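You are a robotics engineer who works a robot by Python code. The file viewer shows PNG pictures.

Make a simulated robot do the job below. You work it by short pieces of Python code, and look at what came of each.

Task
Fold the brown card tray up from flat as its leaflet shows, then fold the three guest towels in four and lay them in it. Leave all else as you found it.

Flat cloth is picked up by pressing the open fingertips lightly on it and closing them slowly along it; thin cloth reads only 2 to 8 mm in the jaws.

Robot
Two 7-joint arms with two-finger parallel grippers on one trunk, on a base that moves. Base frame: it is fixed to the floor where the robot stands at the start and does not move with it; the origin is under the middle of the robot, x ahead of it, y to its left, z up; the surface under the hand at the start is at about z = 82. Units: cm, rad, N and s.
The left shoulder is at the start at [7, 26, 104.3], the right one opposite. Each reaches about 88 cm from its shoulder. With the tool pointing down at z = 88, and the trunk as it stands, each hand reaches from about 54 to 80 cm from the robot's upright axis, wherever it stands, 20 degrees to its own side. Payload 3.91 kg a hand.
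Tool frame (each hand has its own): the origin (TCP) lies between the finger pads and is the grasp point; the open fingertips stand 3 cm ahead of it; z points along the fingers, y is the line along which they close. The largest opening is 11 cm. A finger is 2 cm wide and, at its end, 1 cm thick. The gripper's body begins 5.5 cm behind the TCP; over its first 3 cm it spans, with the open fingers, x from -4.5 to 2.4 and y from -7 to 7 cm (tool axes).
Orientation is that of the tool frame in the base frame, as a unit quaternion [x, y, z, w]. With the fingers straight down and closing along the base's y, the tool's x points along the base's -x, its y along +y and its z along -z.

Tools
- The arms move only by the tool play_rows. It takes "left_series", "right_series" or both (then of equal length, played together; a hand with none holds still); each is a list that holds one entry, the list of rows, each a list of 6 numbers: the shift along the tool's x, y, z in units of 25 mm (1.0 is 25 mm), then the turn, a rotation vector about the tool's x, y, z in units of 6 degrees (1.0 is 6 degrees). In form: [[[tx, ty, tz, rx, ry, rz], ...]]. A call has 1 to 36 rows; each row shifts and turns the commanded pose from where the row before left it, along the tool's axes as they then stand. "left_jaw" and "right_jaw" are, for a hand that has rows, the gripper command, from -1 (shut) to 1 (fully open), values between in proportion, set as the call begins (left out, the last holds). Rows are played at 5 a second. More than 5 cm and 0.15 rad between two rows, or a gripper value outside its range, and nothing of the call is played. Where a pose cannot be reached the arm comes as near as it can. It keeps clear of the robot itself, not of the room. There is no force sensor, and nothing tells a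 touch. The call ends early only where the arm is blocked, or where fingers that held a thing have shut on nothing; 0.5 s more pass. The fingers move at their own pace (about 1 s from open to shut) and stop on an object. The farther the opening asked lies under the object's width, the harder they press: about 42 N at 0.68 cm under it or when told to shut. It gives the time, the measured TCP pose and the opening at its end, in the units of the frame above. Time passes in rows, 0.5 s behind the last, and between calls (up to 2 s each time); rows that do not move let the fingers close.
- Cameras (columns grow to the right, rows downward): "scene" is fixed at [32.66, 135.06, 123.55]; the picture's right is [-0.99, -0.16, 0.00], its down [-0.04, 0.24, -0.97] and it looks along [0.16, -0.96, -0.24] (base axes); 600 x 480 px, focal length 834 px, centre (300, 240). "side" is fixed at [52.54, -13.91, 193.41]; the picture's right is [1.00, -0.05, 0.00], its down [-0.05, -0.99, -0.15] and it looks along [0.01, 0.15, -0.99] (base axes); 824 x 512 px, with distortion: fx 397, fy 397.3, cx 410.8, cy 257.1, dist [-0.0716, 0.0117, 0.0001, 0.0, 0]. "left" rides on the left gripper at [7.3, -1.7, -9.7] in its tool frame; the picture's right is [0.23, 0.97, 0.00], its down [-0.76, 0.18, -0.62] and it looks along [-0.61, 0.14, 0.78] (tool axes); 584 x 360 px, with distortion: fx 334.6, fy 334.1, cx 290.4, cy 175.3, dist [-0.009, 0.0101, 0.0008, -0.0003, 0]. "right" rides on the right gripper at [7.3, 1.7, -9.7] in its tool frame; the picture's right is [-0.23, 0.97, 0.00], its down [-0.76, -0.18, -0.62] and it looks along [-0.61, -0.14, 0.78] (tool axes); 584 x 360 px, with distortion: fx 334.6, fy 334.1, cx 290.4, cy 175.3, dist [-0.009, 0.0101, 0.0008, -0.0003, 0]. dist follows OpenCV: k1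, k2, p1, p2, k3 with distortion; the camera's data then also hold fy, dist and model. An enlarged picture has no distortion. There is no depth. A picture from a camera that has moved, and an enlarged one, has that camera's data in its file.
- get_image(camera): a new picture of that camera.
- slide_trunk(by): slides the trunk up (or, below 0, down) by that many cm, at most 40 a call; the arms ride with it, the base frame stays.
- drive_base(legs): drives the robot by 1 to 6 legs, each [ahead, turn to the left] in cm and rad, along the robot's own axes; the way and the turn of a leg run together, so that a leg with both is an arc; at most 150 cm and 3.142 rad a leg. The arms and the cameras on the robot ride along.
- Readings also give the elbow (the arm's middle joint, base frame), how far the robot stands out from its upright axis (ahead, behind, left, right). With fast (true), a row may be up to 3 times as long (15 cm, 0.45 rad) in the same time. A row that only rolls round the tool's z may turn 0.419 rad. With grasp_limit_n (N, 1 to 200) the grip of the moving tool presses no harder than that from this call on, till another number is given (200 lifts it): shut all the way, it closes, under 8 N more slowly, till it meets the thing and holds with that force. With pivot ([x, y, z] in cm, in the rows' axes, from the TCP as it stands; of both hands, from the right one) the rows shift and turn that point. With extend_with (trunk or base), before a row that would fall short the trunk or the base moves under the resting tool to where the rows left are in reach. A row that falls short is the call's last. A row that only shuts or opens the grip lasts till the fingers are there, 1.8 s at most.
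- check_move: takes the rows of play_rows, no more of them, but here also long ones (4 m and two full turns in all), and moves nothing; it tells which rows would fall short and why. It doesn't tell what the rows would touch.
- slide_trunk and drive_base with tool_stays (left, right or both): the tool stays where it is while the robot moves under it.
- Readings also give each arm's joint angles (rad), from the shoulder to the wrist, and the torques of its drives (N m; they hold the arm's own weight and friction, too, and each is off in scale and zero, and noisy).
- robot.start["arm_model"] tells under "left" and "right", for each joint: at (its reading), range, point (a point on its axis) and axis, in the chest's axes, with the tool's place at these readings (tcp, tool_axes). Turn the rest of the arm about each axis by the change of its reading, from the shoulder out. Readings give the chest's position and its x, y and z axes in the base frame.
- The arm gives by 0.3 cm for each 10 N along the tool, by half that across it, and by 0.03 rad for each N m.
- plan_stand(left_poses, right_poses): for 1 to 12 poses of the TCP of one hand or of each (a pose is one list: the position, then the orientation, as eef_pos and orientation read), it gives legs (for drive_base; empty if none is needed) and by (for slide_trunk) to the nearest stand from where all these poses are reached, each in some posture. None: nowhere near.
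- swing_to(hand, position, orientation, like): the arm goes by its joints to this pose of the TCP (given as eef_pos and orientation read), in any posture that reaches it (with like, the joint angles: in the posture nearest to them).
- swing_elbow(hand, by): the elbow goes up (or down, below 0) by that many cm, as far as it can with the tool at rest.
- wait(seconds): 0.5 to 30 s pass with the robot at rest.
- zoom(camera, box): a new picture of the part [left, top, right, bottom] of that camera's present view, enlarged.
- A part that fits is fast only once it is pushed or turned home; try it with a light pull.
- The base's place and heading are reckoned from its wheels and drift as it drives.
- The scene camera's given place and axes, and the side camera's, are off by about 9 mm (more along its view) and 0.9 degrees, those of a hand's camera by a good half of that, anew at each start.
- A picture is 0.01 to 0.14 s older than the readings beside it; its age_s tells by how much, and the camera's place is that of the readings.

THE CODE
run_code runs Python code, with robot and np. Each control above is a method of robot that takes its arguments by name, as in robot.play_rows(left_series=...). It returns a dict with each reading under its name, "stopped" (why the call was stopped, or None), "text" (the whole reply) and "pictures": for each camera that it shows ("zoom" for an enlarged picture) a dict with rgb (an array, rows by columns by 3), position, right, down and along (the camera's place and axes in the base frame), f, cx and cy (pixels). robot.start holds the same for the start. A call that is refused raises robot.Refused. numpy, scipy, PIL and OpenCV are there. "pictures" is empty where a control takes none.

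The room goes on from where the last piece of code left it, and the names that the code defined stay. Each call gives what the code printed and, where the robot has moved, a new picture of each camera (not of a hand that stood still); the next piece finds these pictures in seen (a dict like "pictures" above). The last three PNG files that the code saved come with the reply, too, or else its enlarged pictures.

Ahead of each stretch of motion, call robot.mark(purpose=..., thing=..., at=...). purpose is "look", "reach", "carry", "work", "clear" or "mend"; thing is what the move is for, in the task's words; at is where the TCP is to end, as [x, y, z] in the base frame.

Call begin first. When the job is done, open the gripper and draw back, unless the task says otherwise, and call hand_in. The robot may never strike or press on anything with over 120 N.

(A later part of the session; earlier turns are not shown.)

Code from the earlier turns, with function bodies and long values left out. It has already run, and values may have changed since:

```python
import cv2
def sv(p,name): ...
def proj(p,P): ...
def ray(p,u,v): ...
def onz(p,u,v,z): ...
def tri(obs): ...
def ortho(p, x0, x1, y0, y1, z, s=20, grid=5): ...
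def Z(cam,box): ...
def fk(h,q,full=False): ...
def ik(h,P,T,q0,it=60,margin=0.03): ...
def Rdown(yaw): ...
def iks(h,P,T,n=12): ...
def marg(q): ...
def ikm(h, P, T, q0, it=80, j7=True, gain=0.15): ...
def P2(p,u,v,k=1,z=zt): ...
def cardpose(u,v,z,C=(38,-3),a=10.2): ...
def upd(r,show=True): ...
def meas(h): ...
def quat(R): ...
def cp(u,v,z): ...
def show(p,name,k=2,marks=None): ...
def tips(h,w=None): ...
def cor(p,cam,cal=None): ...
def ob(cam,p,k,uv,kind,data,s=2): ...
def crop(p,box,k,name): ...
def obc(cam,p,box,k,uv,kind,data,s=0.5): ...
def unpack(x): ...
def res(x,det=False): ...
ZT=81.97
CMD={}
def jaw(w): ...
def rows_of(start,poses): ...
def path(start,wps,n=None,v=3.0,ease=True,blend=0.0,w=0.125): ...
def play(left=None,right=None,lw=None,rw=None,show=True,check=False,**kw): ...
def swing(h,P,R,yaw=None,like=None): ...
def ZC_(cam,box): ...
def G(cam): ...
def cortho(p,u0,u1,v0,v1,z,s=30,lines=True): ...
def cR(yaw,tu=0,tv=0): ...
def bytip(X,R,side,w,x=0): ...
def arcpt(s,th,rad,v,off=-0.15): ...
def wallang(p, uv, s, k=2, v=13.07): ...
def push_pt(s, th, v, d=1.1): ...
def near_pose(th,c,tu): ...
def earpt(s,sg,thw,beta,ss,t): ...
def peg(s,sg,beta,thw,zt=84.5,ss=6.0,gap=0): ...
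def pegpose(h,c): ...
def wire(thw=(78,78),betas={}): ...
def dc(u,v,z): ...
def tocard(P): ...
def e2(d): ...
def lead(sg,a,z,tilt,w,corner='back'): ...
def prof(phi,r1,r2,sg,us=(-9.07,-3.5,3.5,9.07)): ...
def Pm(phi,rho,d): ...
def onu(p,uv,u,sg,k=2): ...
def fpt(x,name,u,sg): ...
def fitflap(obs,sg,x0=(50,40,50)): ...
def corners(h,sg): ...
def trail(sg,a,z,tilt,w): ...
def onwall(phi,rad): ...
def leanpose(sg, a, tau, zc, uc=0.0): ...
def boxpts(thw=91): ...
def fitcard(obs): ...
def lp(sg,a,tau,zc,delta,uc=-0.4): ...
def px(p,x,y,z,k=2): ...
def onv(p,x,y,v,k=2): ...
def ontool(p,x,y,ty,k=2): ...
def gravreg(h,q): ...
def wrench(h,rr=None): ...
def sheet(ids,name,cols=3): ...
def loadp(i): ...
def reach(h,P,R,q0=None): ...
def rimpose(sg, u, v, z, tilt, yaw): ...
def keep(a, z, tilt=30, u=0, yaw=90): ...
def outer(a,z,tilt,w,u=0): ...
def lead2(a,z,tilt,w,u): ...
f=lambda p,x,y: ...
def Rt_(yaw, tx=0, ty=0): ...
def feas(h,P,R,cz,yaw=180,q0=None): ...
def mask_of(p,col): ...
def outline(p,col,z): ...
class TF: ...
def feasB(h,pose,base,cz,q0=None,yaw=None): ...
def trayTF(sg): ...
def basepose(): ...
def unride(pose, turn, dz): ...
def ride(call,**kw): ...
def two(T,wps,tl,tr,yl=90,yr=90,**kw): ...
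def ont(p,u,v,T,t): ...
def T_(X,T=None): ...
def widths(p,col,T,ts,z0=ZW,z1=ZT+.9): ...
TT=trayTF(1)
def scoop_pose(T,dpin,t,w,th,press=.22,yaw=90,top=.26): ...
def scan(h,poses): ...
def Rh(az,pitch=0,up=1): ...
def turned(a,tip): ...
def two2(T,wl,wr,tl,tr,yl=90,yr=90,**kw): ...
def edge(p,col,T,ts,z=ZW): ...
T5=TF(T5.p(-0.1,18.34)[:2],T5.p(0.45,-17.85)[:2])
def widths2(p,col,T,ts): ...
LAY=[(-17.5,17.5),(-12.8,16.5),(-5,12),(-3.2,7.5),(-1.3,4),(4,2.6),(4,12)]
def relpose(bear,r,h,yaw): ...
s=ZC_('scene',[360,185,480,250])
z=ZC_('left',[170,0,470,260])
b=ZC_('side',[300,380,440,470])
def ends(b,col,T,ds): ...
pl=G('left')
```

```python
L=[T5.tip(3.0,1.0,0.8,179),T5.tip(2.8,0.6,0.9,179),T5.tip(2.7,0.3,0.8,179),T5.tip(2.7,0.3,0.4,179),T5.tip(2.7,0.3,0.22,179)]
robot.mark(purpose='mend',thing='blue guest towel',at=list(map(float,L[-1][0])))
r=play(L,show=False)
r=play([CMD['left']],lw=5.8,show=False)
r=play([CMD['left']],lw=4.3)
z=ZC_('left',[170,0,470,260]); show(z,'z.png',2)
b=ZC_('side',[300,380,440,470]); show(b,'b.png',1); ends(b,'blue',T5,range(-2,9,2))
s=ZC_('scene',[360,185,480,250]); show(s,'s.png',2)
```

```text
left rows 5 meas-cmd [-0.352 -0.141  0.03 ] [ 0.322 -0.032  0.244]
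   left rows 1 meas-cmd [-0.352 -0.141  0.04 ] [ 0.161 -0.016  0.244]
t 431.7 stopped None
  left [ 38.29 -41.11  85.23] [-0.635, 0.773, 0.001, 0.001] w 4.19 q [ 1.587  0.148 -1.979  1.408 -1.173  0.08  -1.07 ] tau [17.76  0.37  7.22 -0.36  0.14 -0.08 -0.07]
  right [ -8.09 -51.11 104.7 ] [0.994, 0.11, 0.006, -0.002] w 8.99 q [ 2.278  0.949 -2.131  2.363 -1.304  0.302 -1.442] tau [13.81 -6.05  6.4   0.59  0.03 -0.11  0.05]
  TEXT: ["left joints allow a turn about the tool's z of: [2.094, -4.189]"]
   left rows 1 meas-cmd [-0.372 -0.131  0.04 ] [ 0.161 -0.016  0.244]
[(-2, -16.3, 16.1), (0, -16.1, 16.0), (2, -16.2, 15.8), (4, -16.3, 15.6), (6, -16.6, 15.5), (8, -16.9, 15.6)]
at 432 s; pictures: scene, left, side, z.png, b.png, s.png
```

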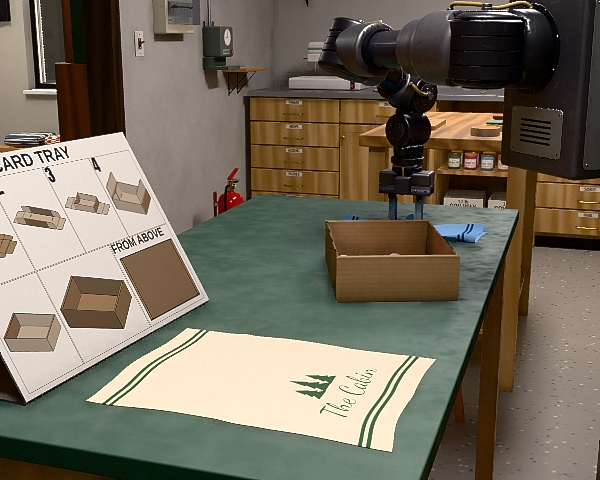

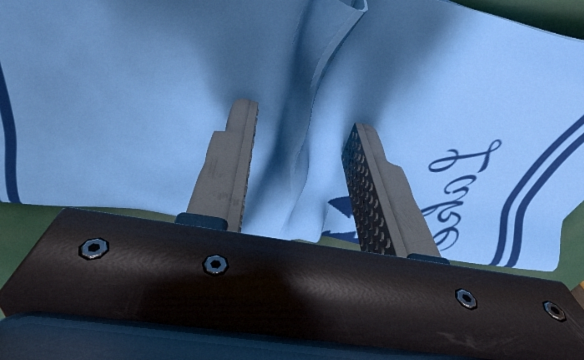

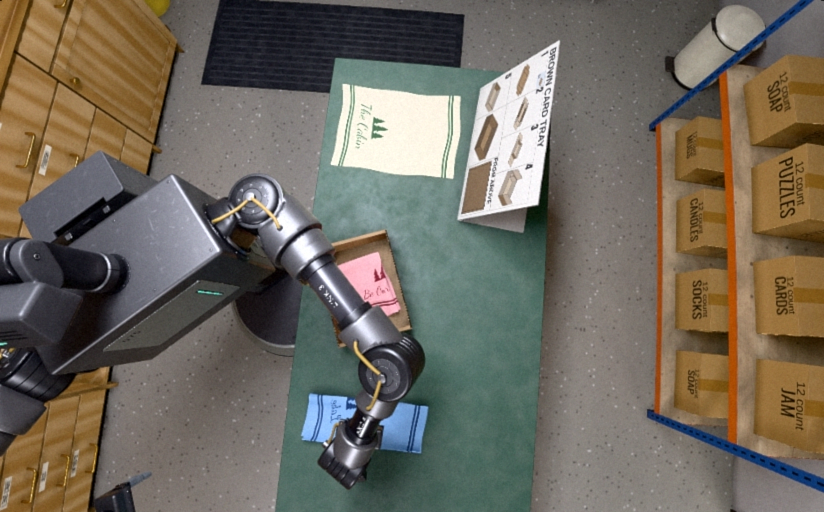

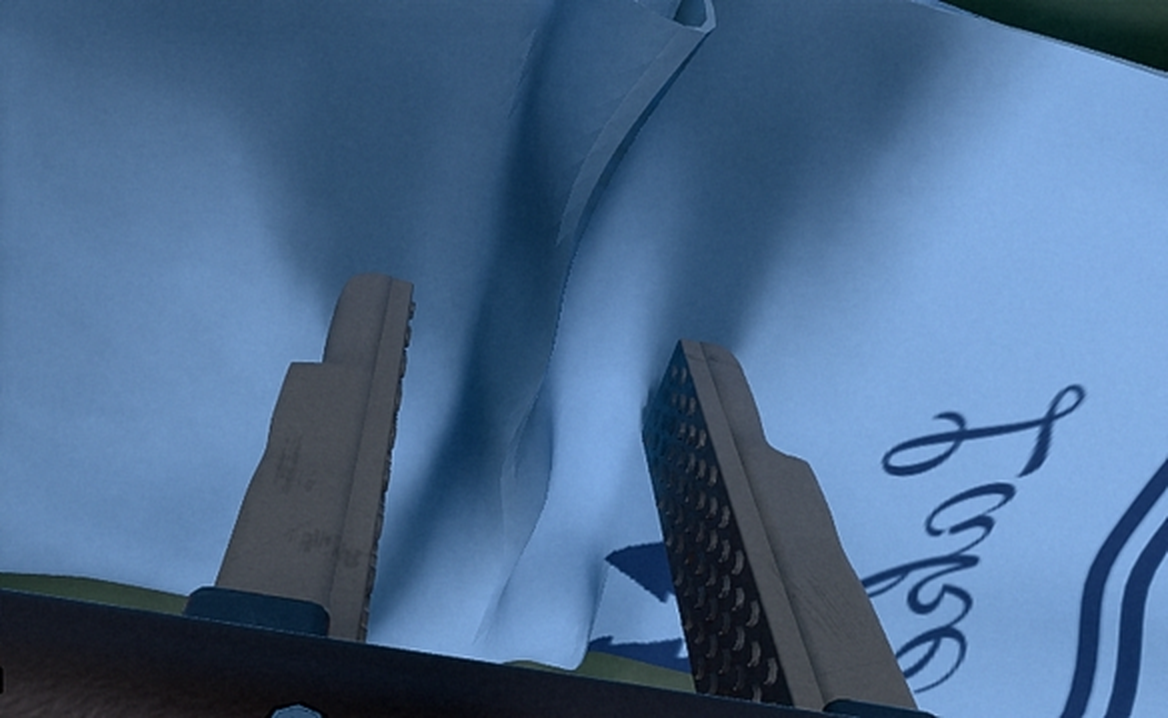

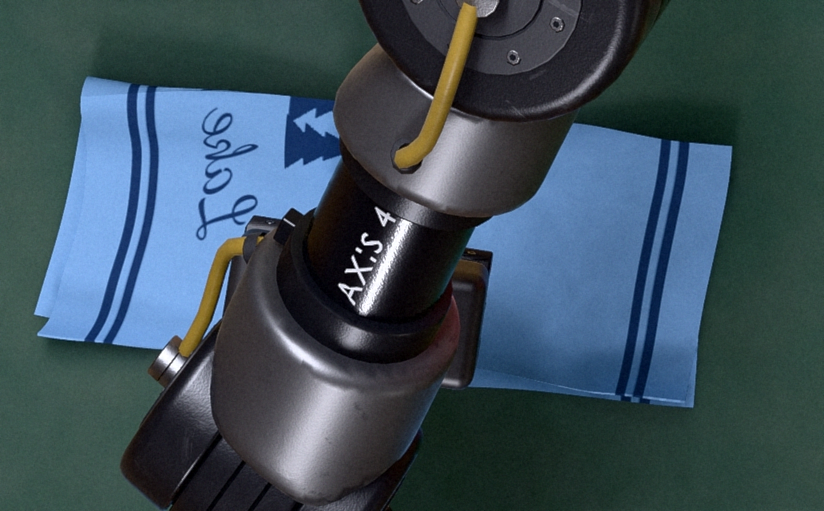

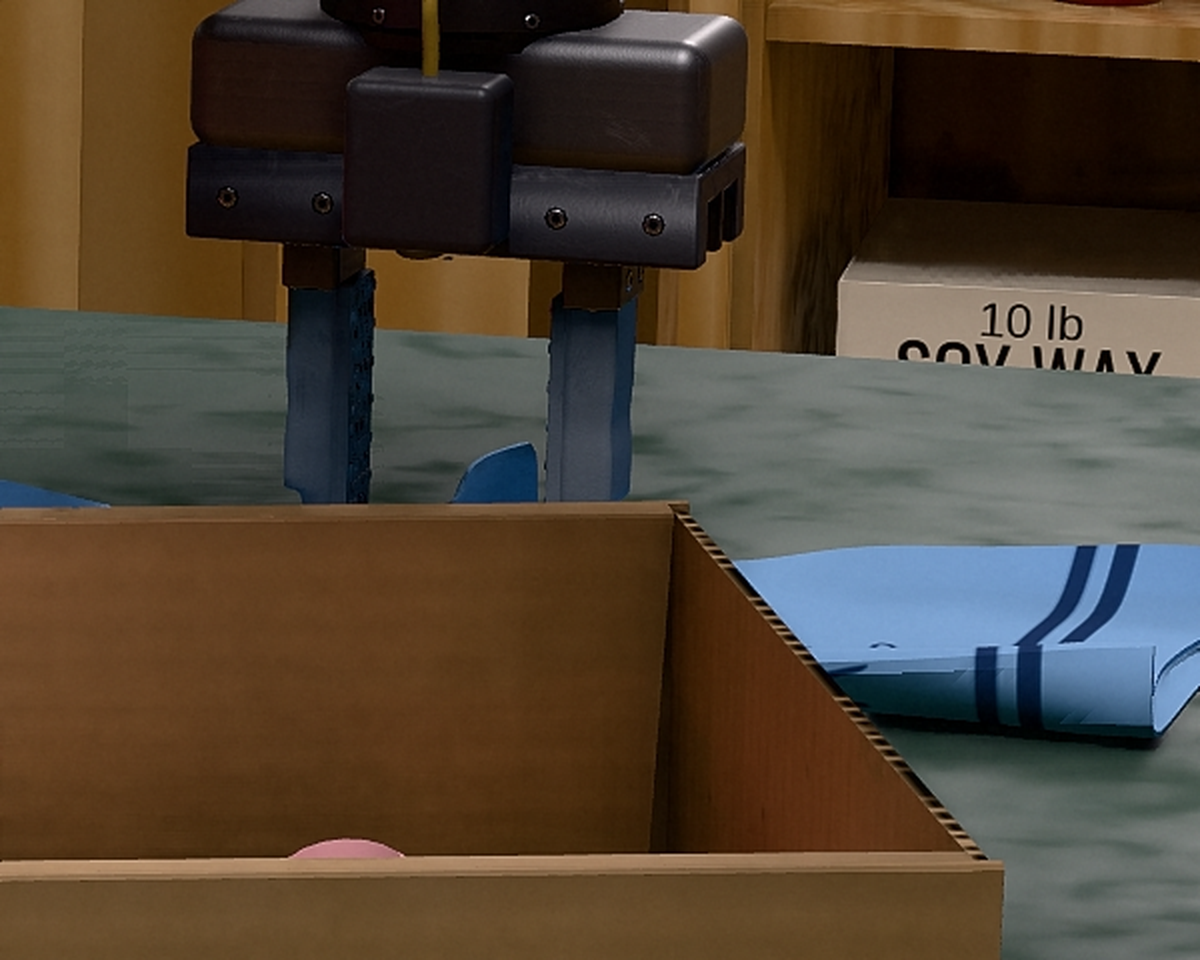

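```python
r=play([CMD['left']],lw=2.6,show=False)
z=ZC_('left',[200,0,440,260]); show(z,'z0.png',1)
r=play([CMD['left']],lw=0)
z=ZC_('left',[200,0,440,260]); show(z,'z.png',2)
b=ZC_('side',[300,380,440,470]); show(b,'b.png',1); ends(b,'blue',T5,range(-2,9,2))
```

```text
left rows 1 meas-cmd [-0.382 -0.121  0.04 ] [ 0.322 -0.032  0.244]
t 435.3 stopped None
  left [ 38.31 -41.08  85.24] [-0.633, 0.774, 0.0, 0.0] w 0.43 q [ 1.587  0.152 -1.977  1.412 -1.173  0.079 -1.072] tau [17.13  0.4   6.68 -0.23 -0.17  0.03 -0.03]
  right [ -8.09 -51.12 104.69] [0.994, 0.11, 0.006, -0.002] w 8.99 q [ 2.276  0.949 -2.131  2.363 -1.304  0.302 -1.442] tau [13.98 -6.02  6.42  0.49  0.01 -0.07  0.05]
  TEXT: ["left joints allow a turn about the tool's z of: [2.094, -4.189]"]
   left rows 1 meas-cmd [-0.352 -0.101  0.05 ] [ 0.     0.    -0.006]
[(-2, -13.8, 14.7), (0, -14.2, 14.6), (2, -14.6, 14.5), (4, -15.3, 14.3), (6, -15.9, 14.3), (8, -15.2, 14.5)]
at 436 s; pictures: scene, left, side, z0.png, z.png, b.png
```

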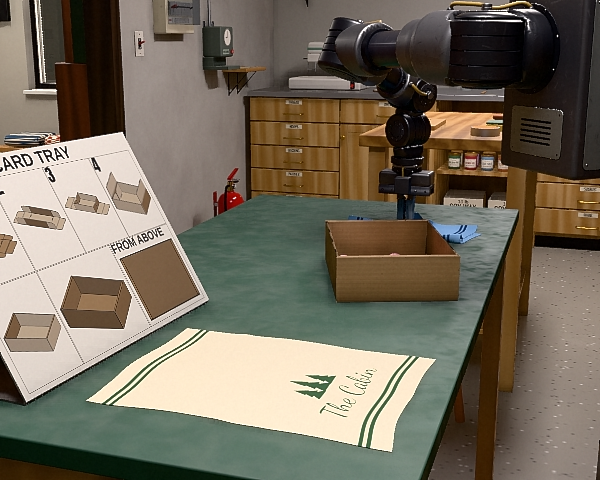

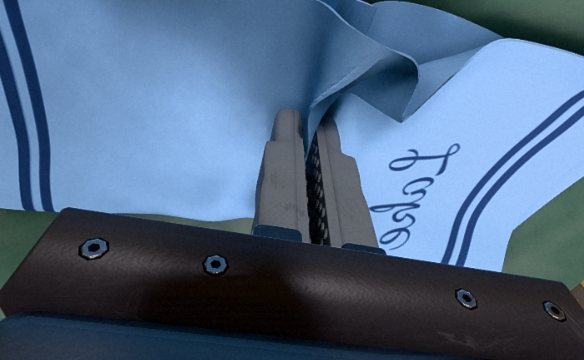

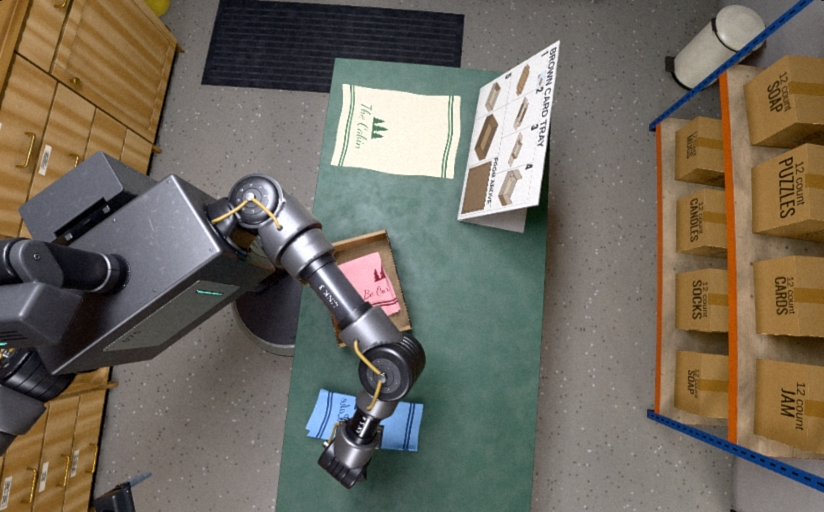

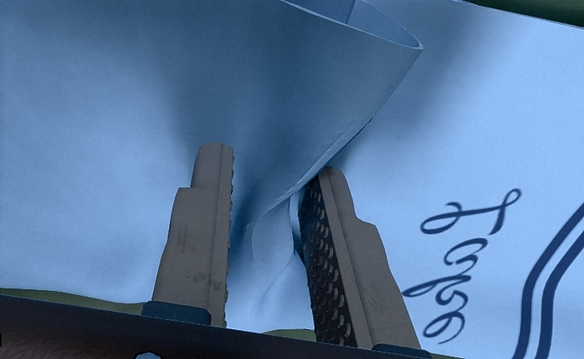

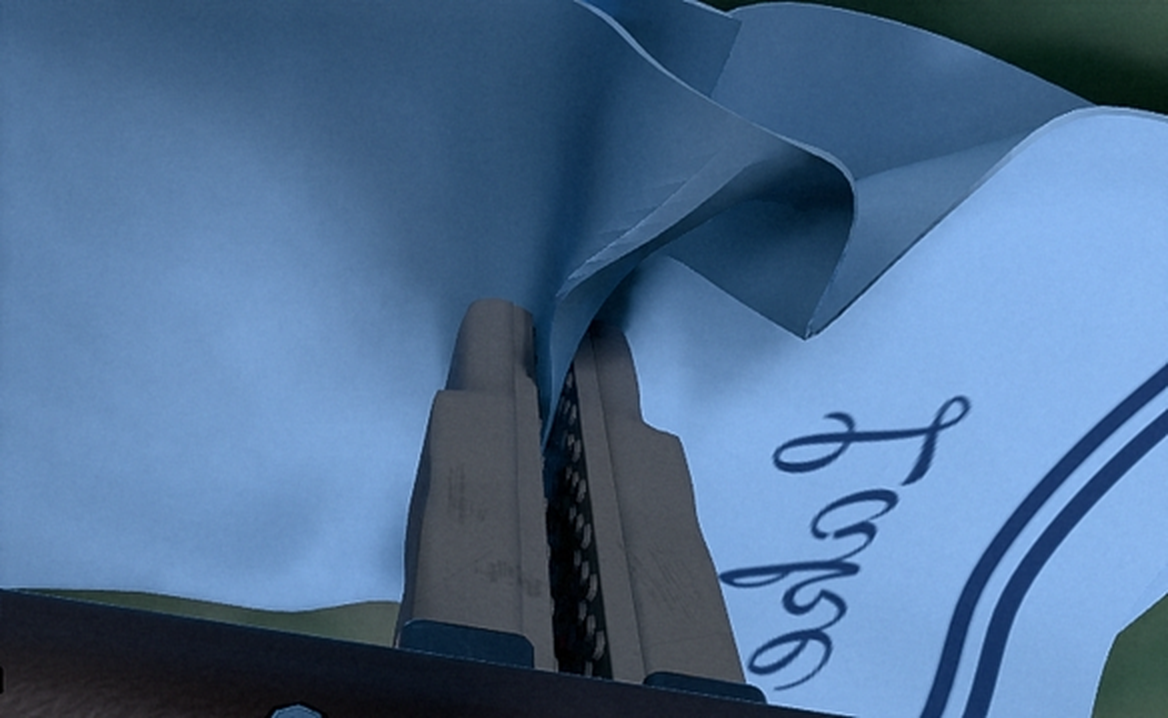

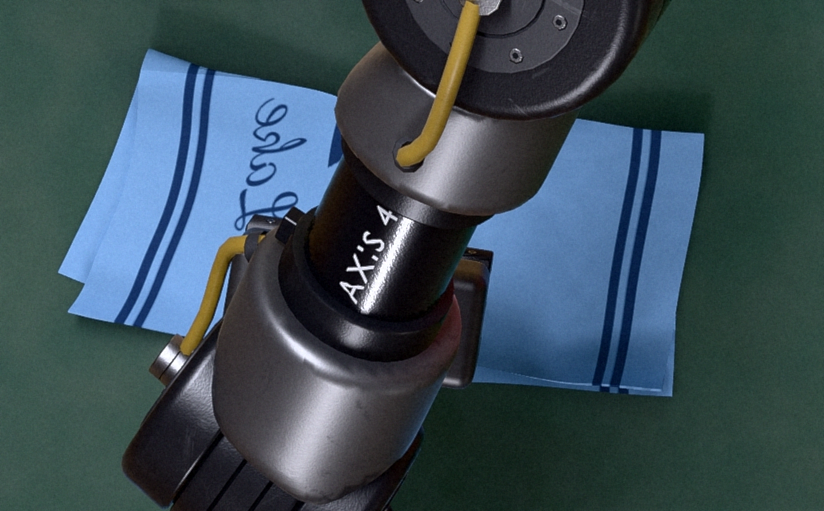

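```python
L=path(CMD['left'],[T5.tip(2.7,0.3,19,179)],n=13)
robot.mark(purpose='work',thing='blue guest towel',at=list(map(float,L[-1][0])))
r=play(L)
z=ZC_('left',[130,0,490,260]); show(z,'z.png',2)
s=ZC_('scene',[340,110,480,250]); show(s,'s.png',2)
b=ZC_('side',[300,380,440,470]); show(b,'b.png',1)
```

```text
t 438.5 stopped None
  left [ 38.37 -41.1  103.89] [-0.633, 0.774, 0.001, 0.001] w 0.4 q [ 2.018  0.155 -2.03   1.555 -1.194  0.447 -0.963] tau [17.46  2.02  7.23 -2.52  0.01 -0.09 -0.1 ]
  right [ -8.1  -51.13 104.69] [0.994, 0.11, 0.006, -0.002] w 8.99 q [ 2.279  0.949 -2.129  2.363 -1.306  0.305 -1.442] tau [14.24 -5.69  6.41  0.47  0.02 -0.12  0.05]
  TEXT: ["left joints allow a turn about the tool's z of: [2.269, -4.014]"]
   left rows 13 meas-cmd [-0.292 -0.121 -0.08 ] [ 0.161 -0.016 -0.006]
at 440 s; pictures: scene, left, side, z.png, s.png, b.png
```

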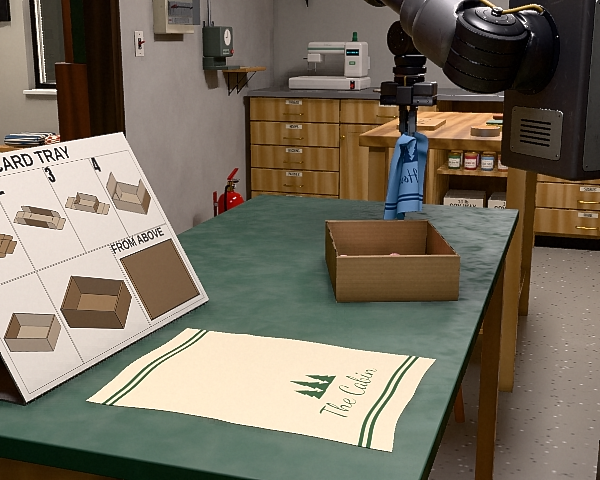

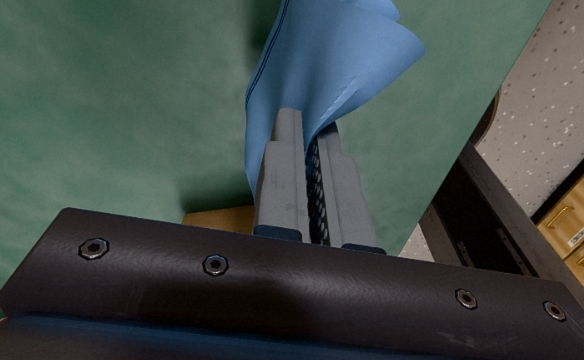

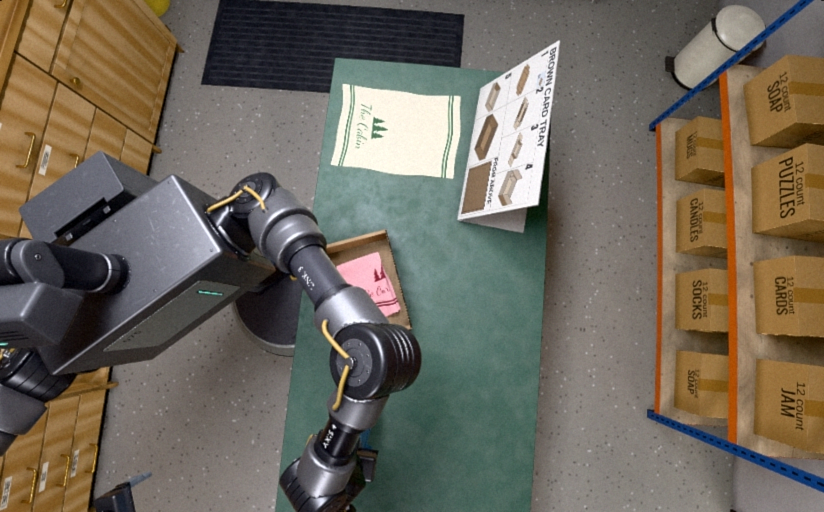

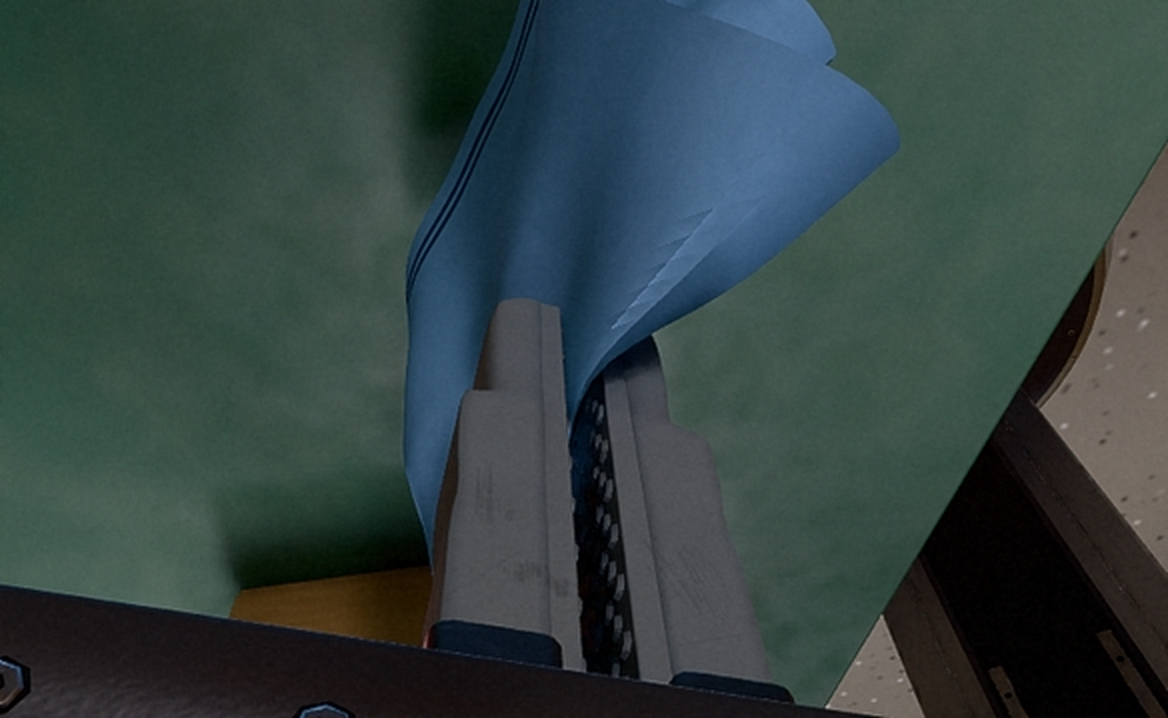

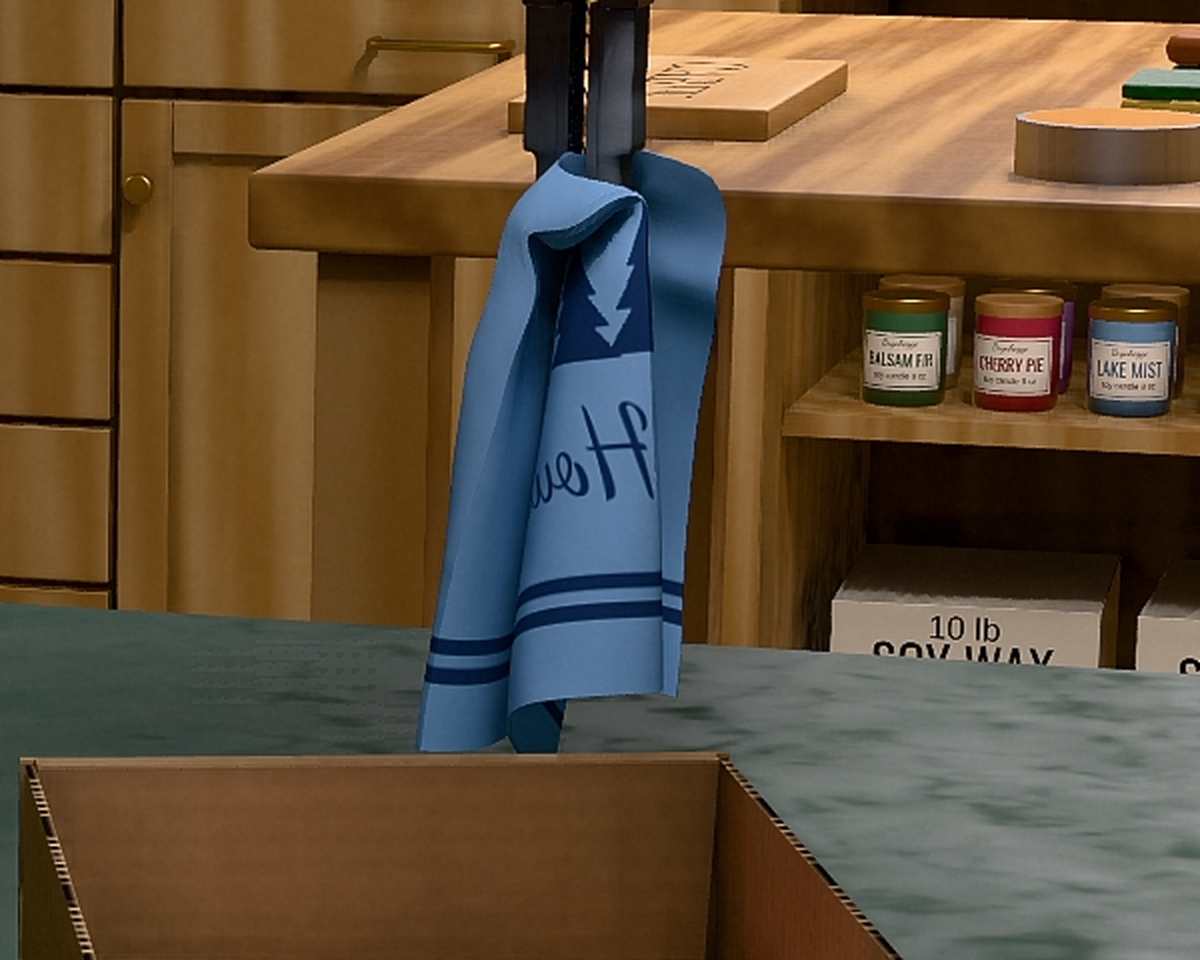

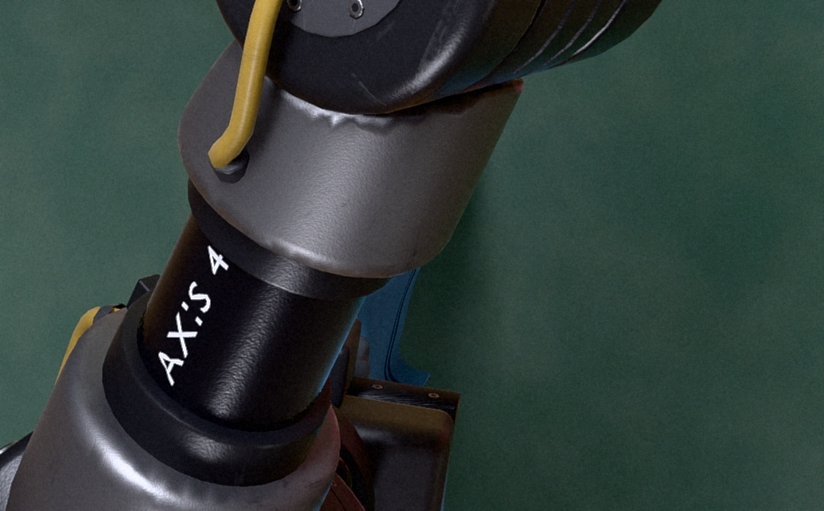

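```python
P1=TT.tip(-20.5,0,19,90)
mid=((CMD['left'][0]*.5+P1[0]*.5),TT.R(90-35))
L=path(CMD['left'],[mid,P1],n=20,w=0.14,blend=1)
play(L,check=True)
robot.mark(purpose='carry',thing='blue guest towel',at=list(map(float,L[-1][0])))
r=play(L)
s=ZC_('scene',[320,110,460,250]); show(s,'s.png',2)
z=ZC_('left',[130,0,490,260]); show(z,'z.png',2)
for hd in (-24,-20,-16,-12):
    q=None;o=[]
    for v,hh in [(-20.5,19)]+LAY:
        m,q=feasB('left',TT.tip(v,0,hh,90,0),(0.3,-0.1,hd),121.2,q0=q); o.append(round(float(m),2))
    print('left',hd,o)
```

```text
every row is in reach
t 444.8 stopped None
  left [ 43.63 -25.81 103.89] [0.995, 0.102, 0.0, -0.003] w 0.37 q [ 2.096  0.562 -2.005  2.121 -1.225  0.309  1.143] tau [13.9  -1.51  7.64 -1.84 -0.07 -0.09 -0.02]
  right [ -8.05 -51.1  104.7 ] [0.994, 0.109, 0.006, -0.002] w 8.99 q [ 2.279  0.949 -2.129  2.363 -1.306  0.304 -1.442] tau [14.11 -6.5   6.33  0.53  0.03 -0.09  0.06]
  TEXT: ["left joints allow a turn about the tool's z of: [4.189, -1.745]"]
   left rows 20 meas-cmd [-0.267 -0.191 -0.08 ] [0.342 0.034 0.346]
left -24 [0.2, 0.27, 0.38, 0.43, 0.4, 0.38, 0.24, 0.13]
left -20 [0.11, 0.19, 0.3, 0.45, 0.45, 0.43, 0.3, 0.2]
left -16 [0.01, 0.1, 0.22, 0.37, 0.4, 0.43, 0.37, 0.27]
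left -12 [-4.88, 0.01, 0.14, 0.3, 0.33, 0.36, 0.43, 0.34]
at 446 s; pictures: scene, left, side, s.png, z.png
```

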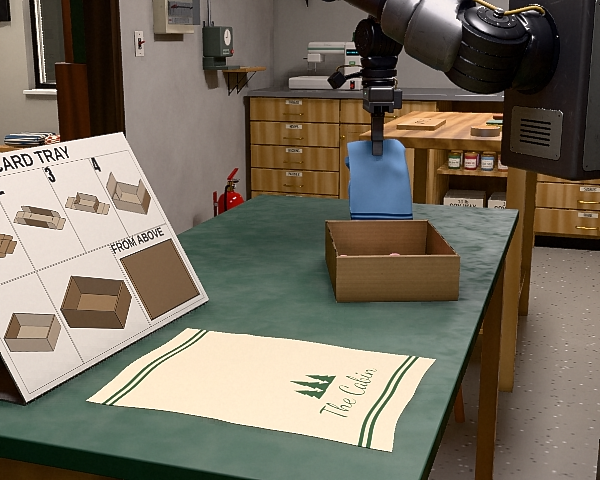

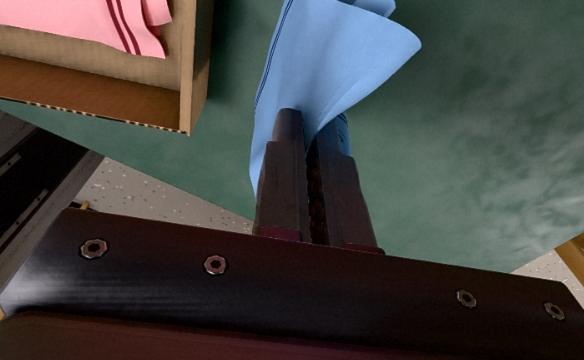

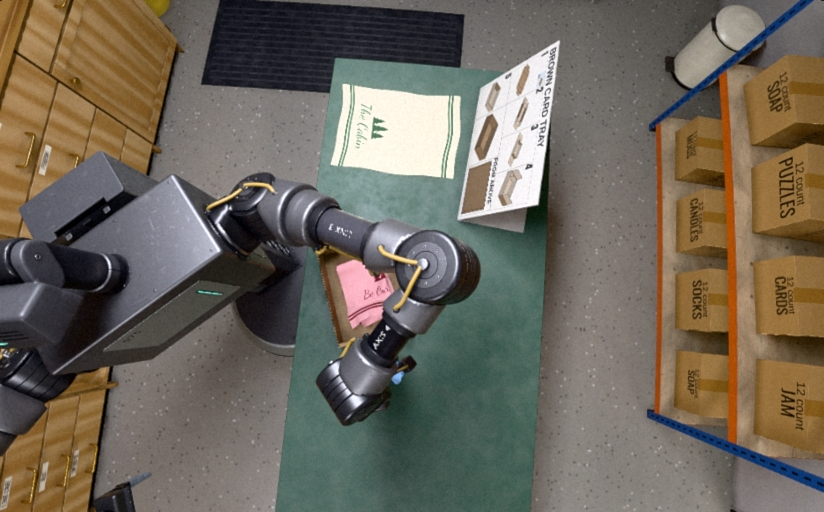

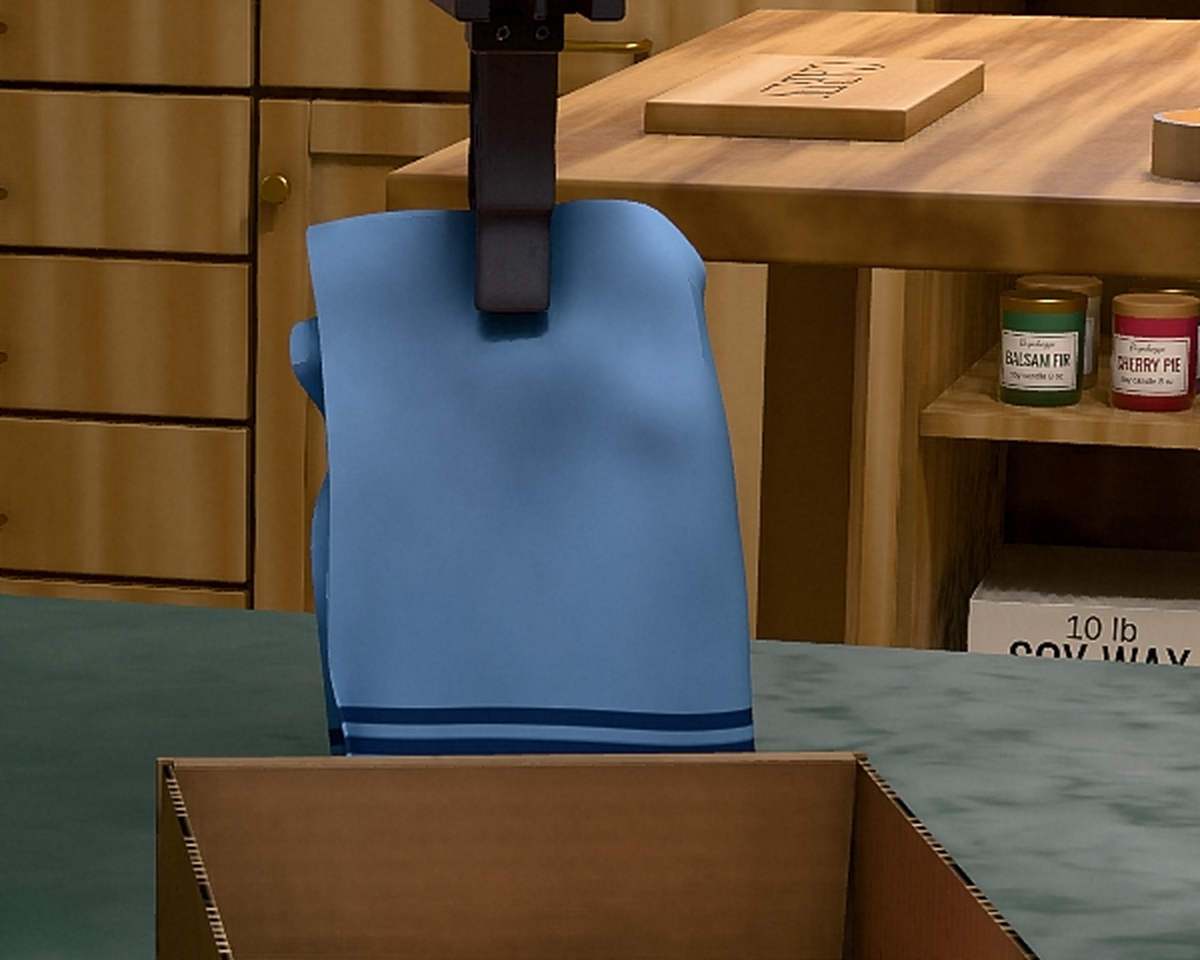

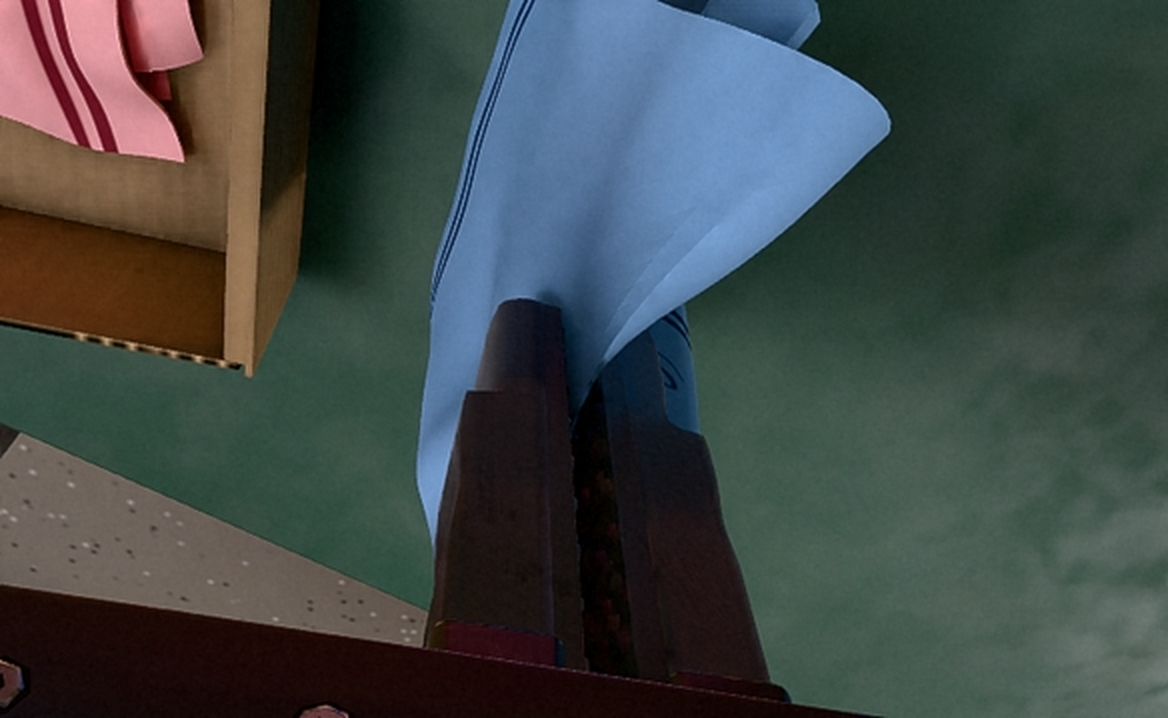

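```python
robot.mark(purpose='carry',thing='blue guest towel',at=list(map(float,CMD['left'][0])))
r=ride(robot.drive_base,legs=[[0,float(np.radians(34))]],tool_stays='left')
print(TT.inv(meas('left')[0]), CMD['left'][0])
wp=[TT.tip(-13.5,-0.6,17.5,90),TT.tip(-8.5,-0.6,15.5,90),TT.tip(-4.8,-0.6,12,90)]
L=path(CMD['left'],wp,n=12,blend=1.5)
play(L,check=True)
robot.mark(purpose='carry',thing='blue guest towel',at=list(map(float,TT.tip(4.6,-0.6,2.8,90)[0])))
r=play(L)
s=ZC_('scene',[300,140,480,310]); show(s,'s.png',2)
pl=G('left'); show(pl,'l.png')
b=ZC_('side',[305,225,445,375]); show(b,'b.png',1)
```

```text
t 451.7 stopped None
  left [ 43.73 -25.56 103.96] [0.994, 0.105, -0.001, -0.004] w 0.37 q [ 2.032 -0.222 -1.972  1.381 -1.157  0.541  0.656] tau [16.39  4.59  6.72 -2.9  -0.03 -0.17  0.01]
  right [ 22.16 -46.83 104.65] [0.918, 0.397, 0.005, -0.004] w 8.99 q [ 2.272  0.953 -2.117  2.363 -1.316  0.307 -1.442] tau [14.03 -6.15  6.53  0.53  0.06 -0.1   0.05]
[0.16, 0.03, -0.395] [-0.0, -0.06, 121.14]
[-20.41    0.152] [ 43.996 -25.367 104.04 ]
every row is in reach
t 454.5 stopped None
  left [ 41.02 -10.22  96.98] [0.995, 0.101, -0.001, -0.003] w 0.37 q [ 1.927  0.126 -1.957  2.058 -1.112  0.164  0.927] tau [15.49  1.84  7.01 -0.63 -0.07 -0.03  0.02]
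  right [ 22.17 -46.8  104.66] [0.918, 0.397, 0.005, -0.005] w 8.99 q [ 2.269  0.951 -2.117  2.363 -1.314  0.305 -1.442] tau [13.98 -6.13  6.41  0.46  0.04 -0.1   0.05]
  TEXT: ["left joints allow a turn about the tool's z of: [4.014, -2.094]"]
   left rows 12 meas-cmd [-0.372 -0.112  0.01 ] [0.331 0.148 0.232]
at 455 s; pictures: scene, right, left, side, s.png, l.png, b.png
```

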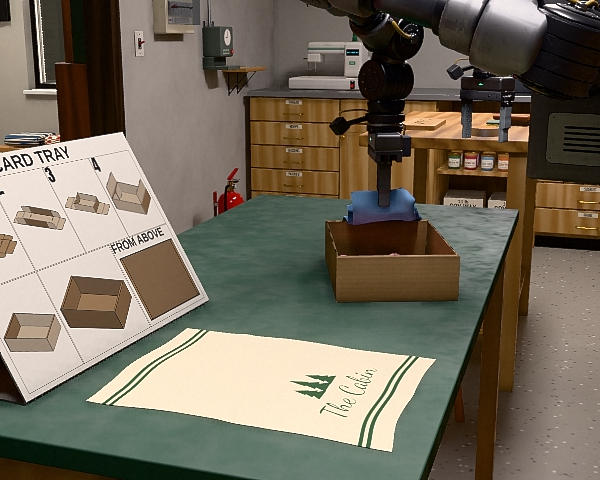

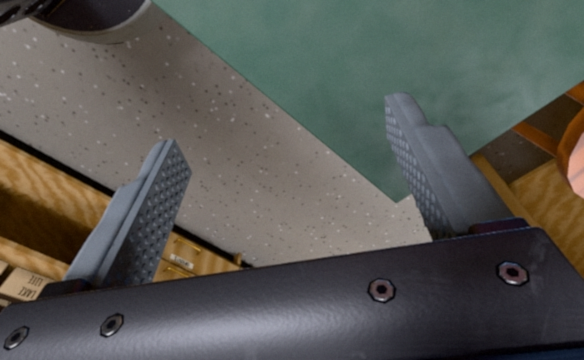

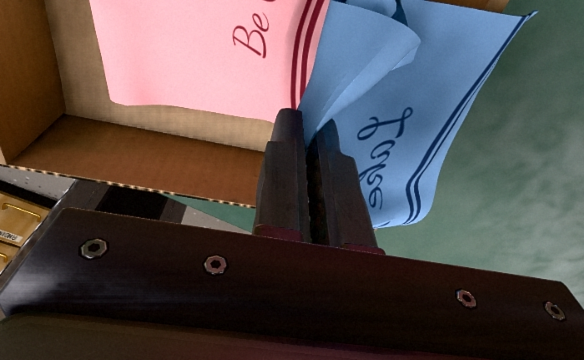

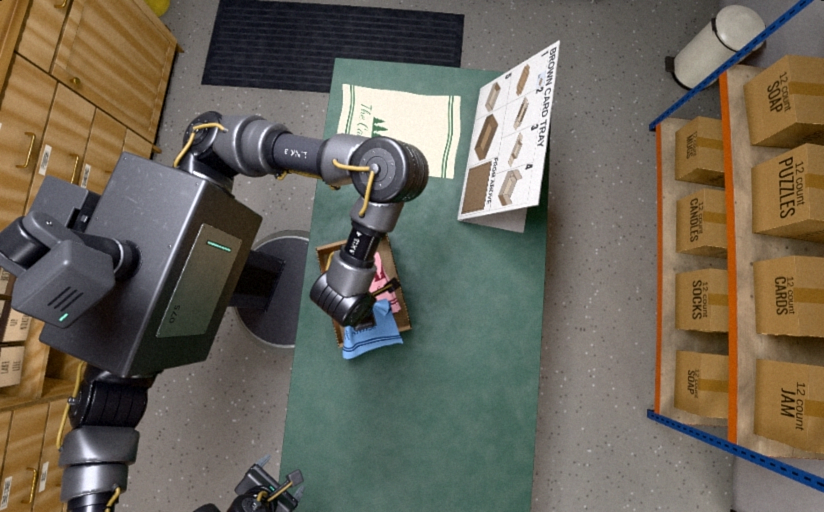

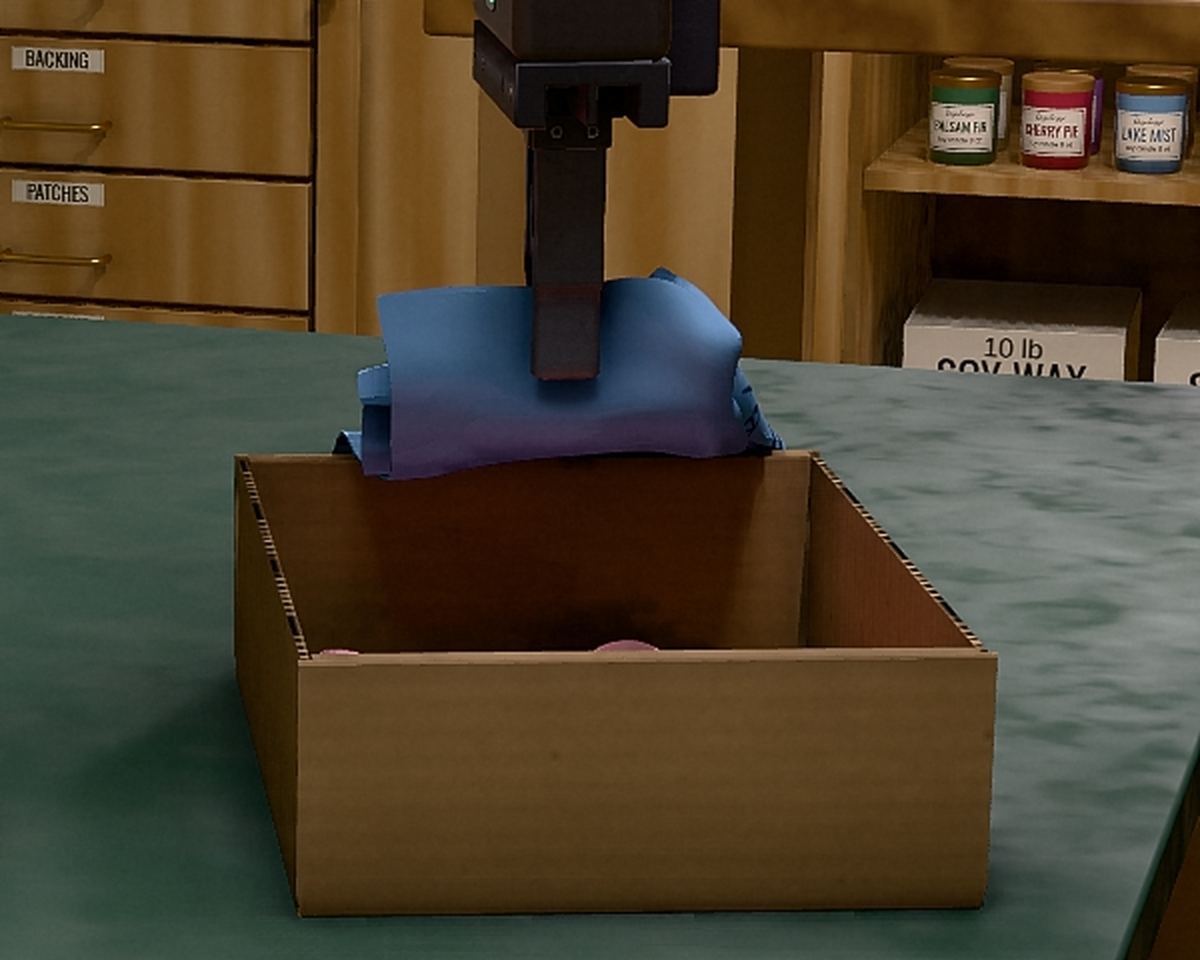

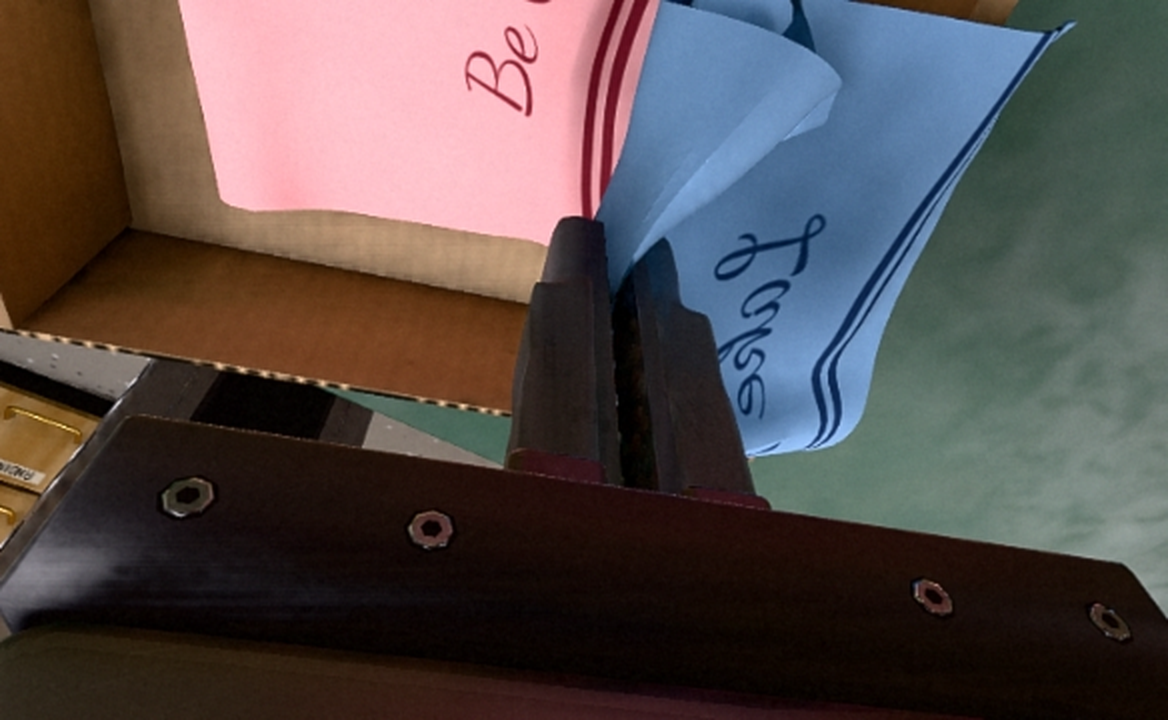

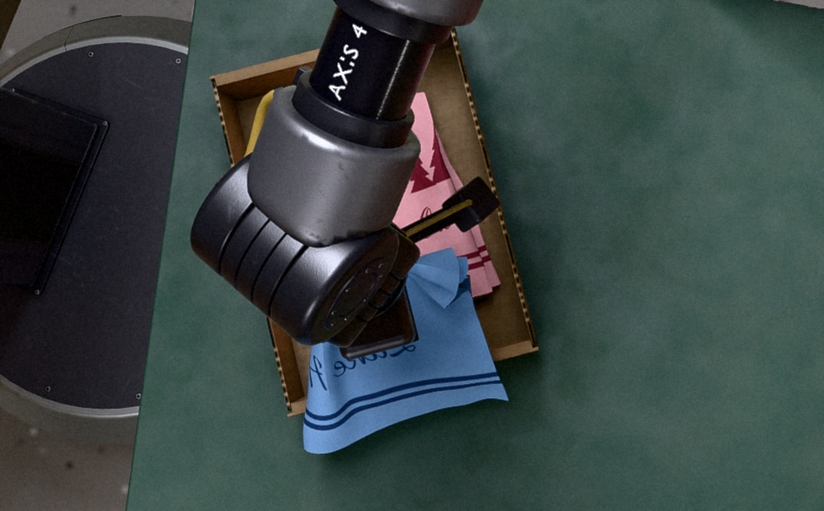

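```python
b=ZC_('side',[335,290,415,365]); show(b,'b.png',2)
s=ZC_('scene',[335,175,435,235]); show(s,'s.png',2)
z=ZC_('left',[280,0,560,240]); show(z,'z.png',2)
```

```text
at 455 s; pictures: b.png, s.png, z.png
```

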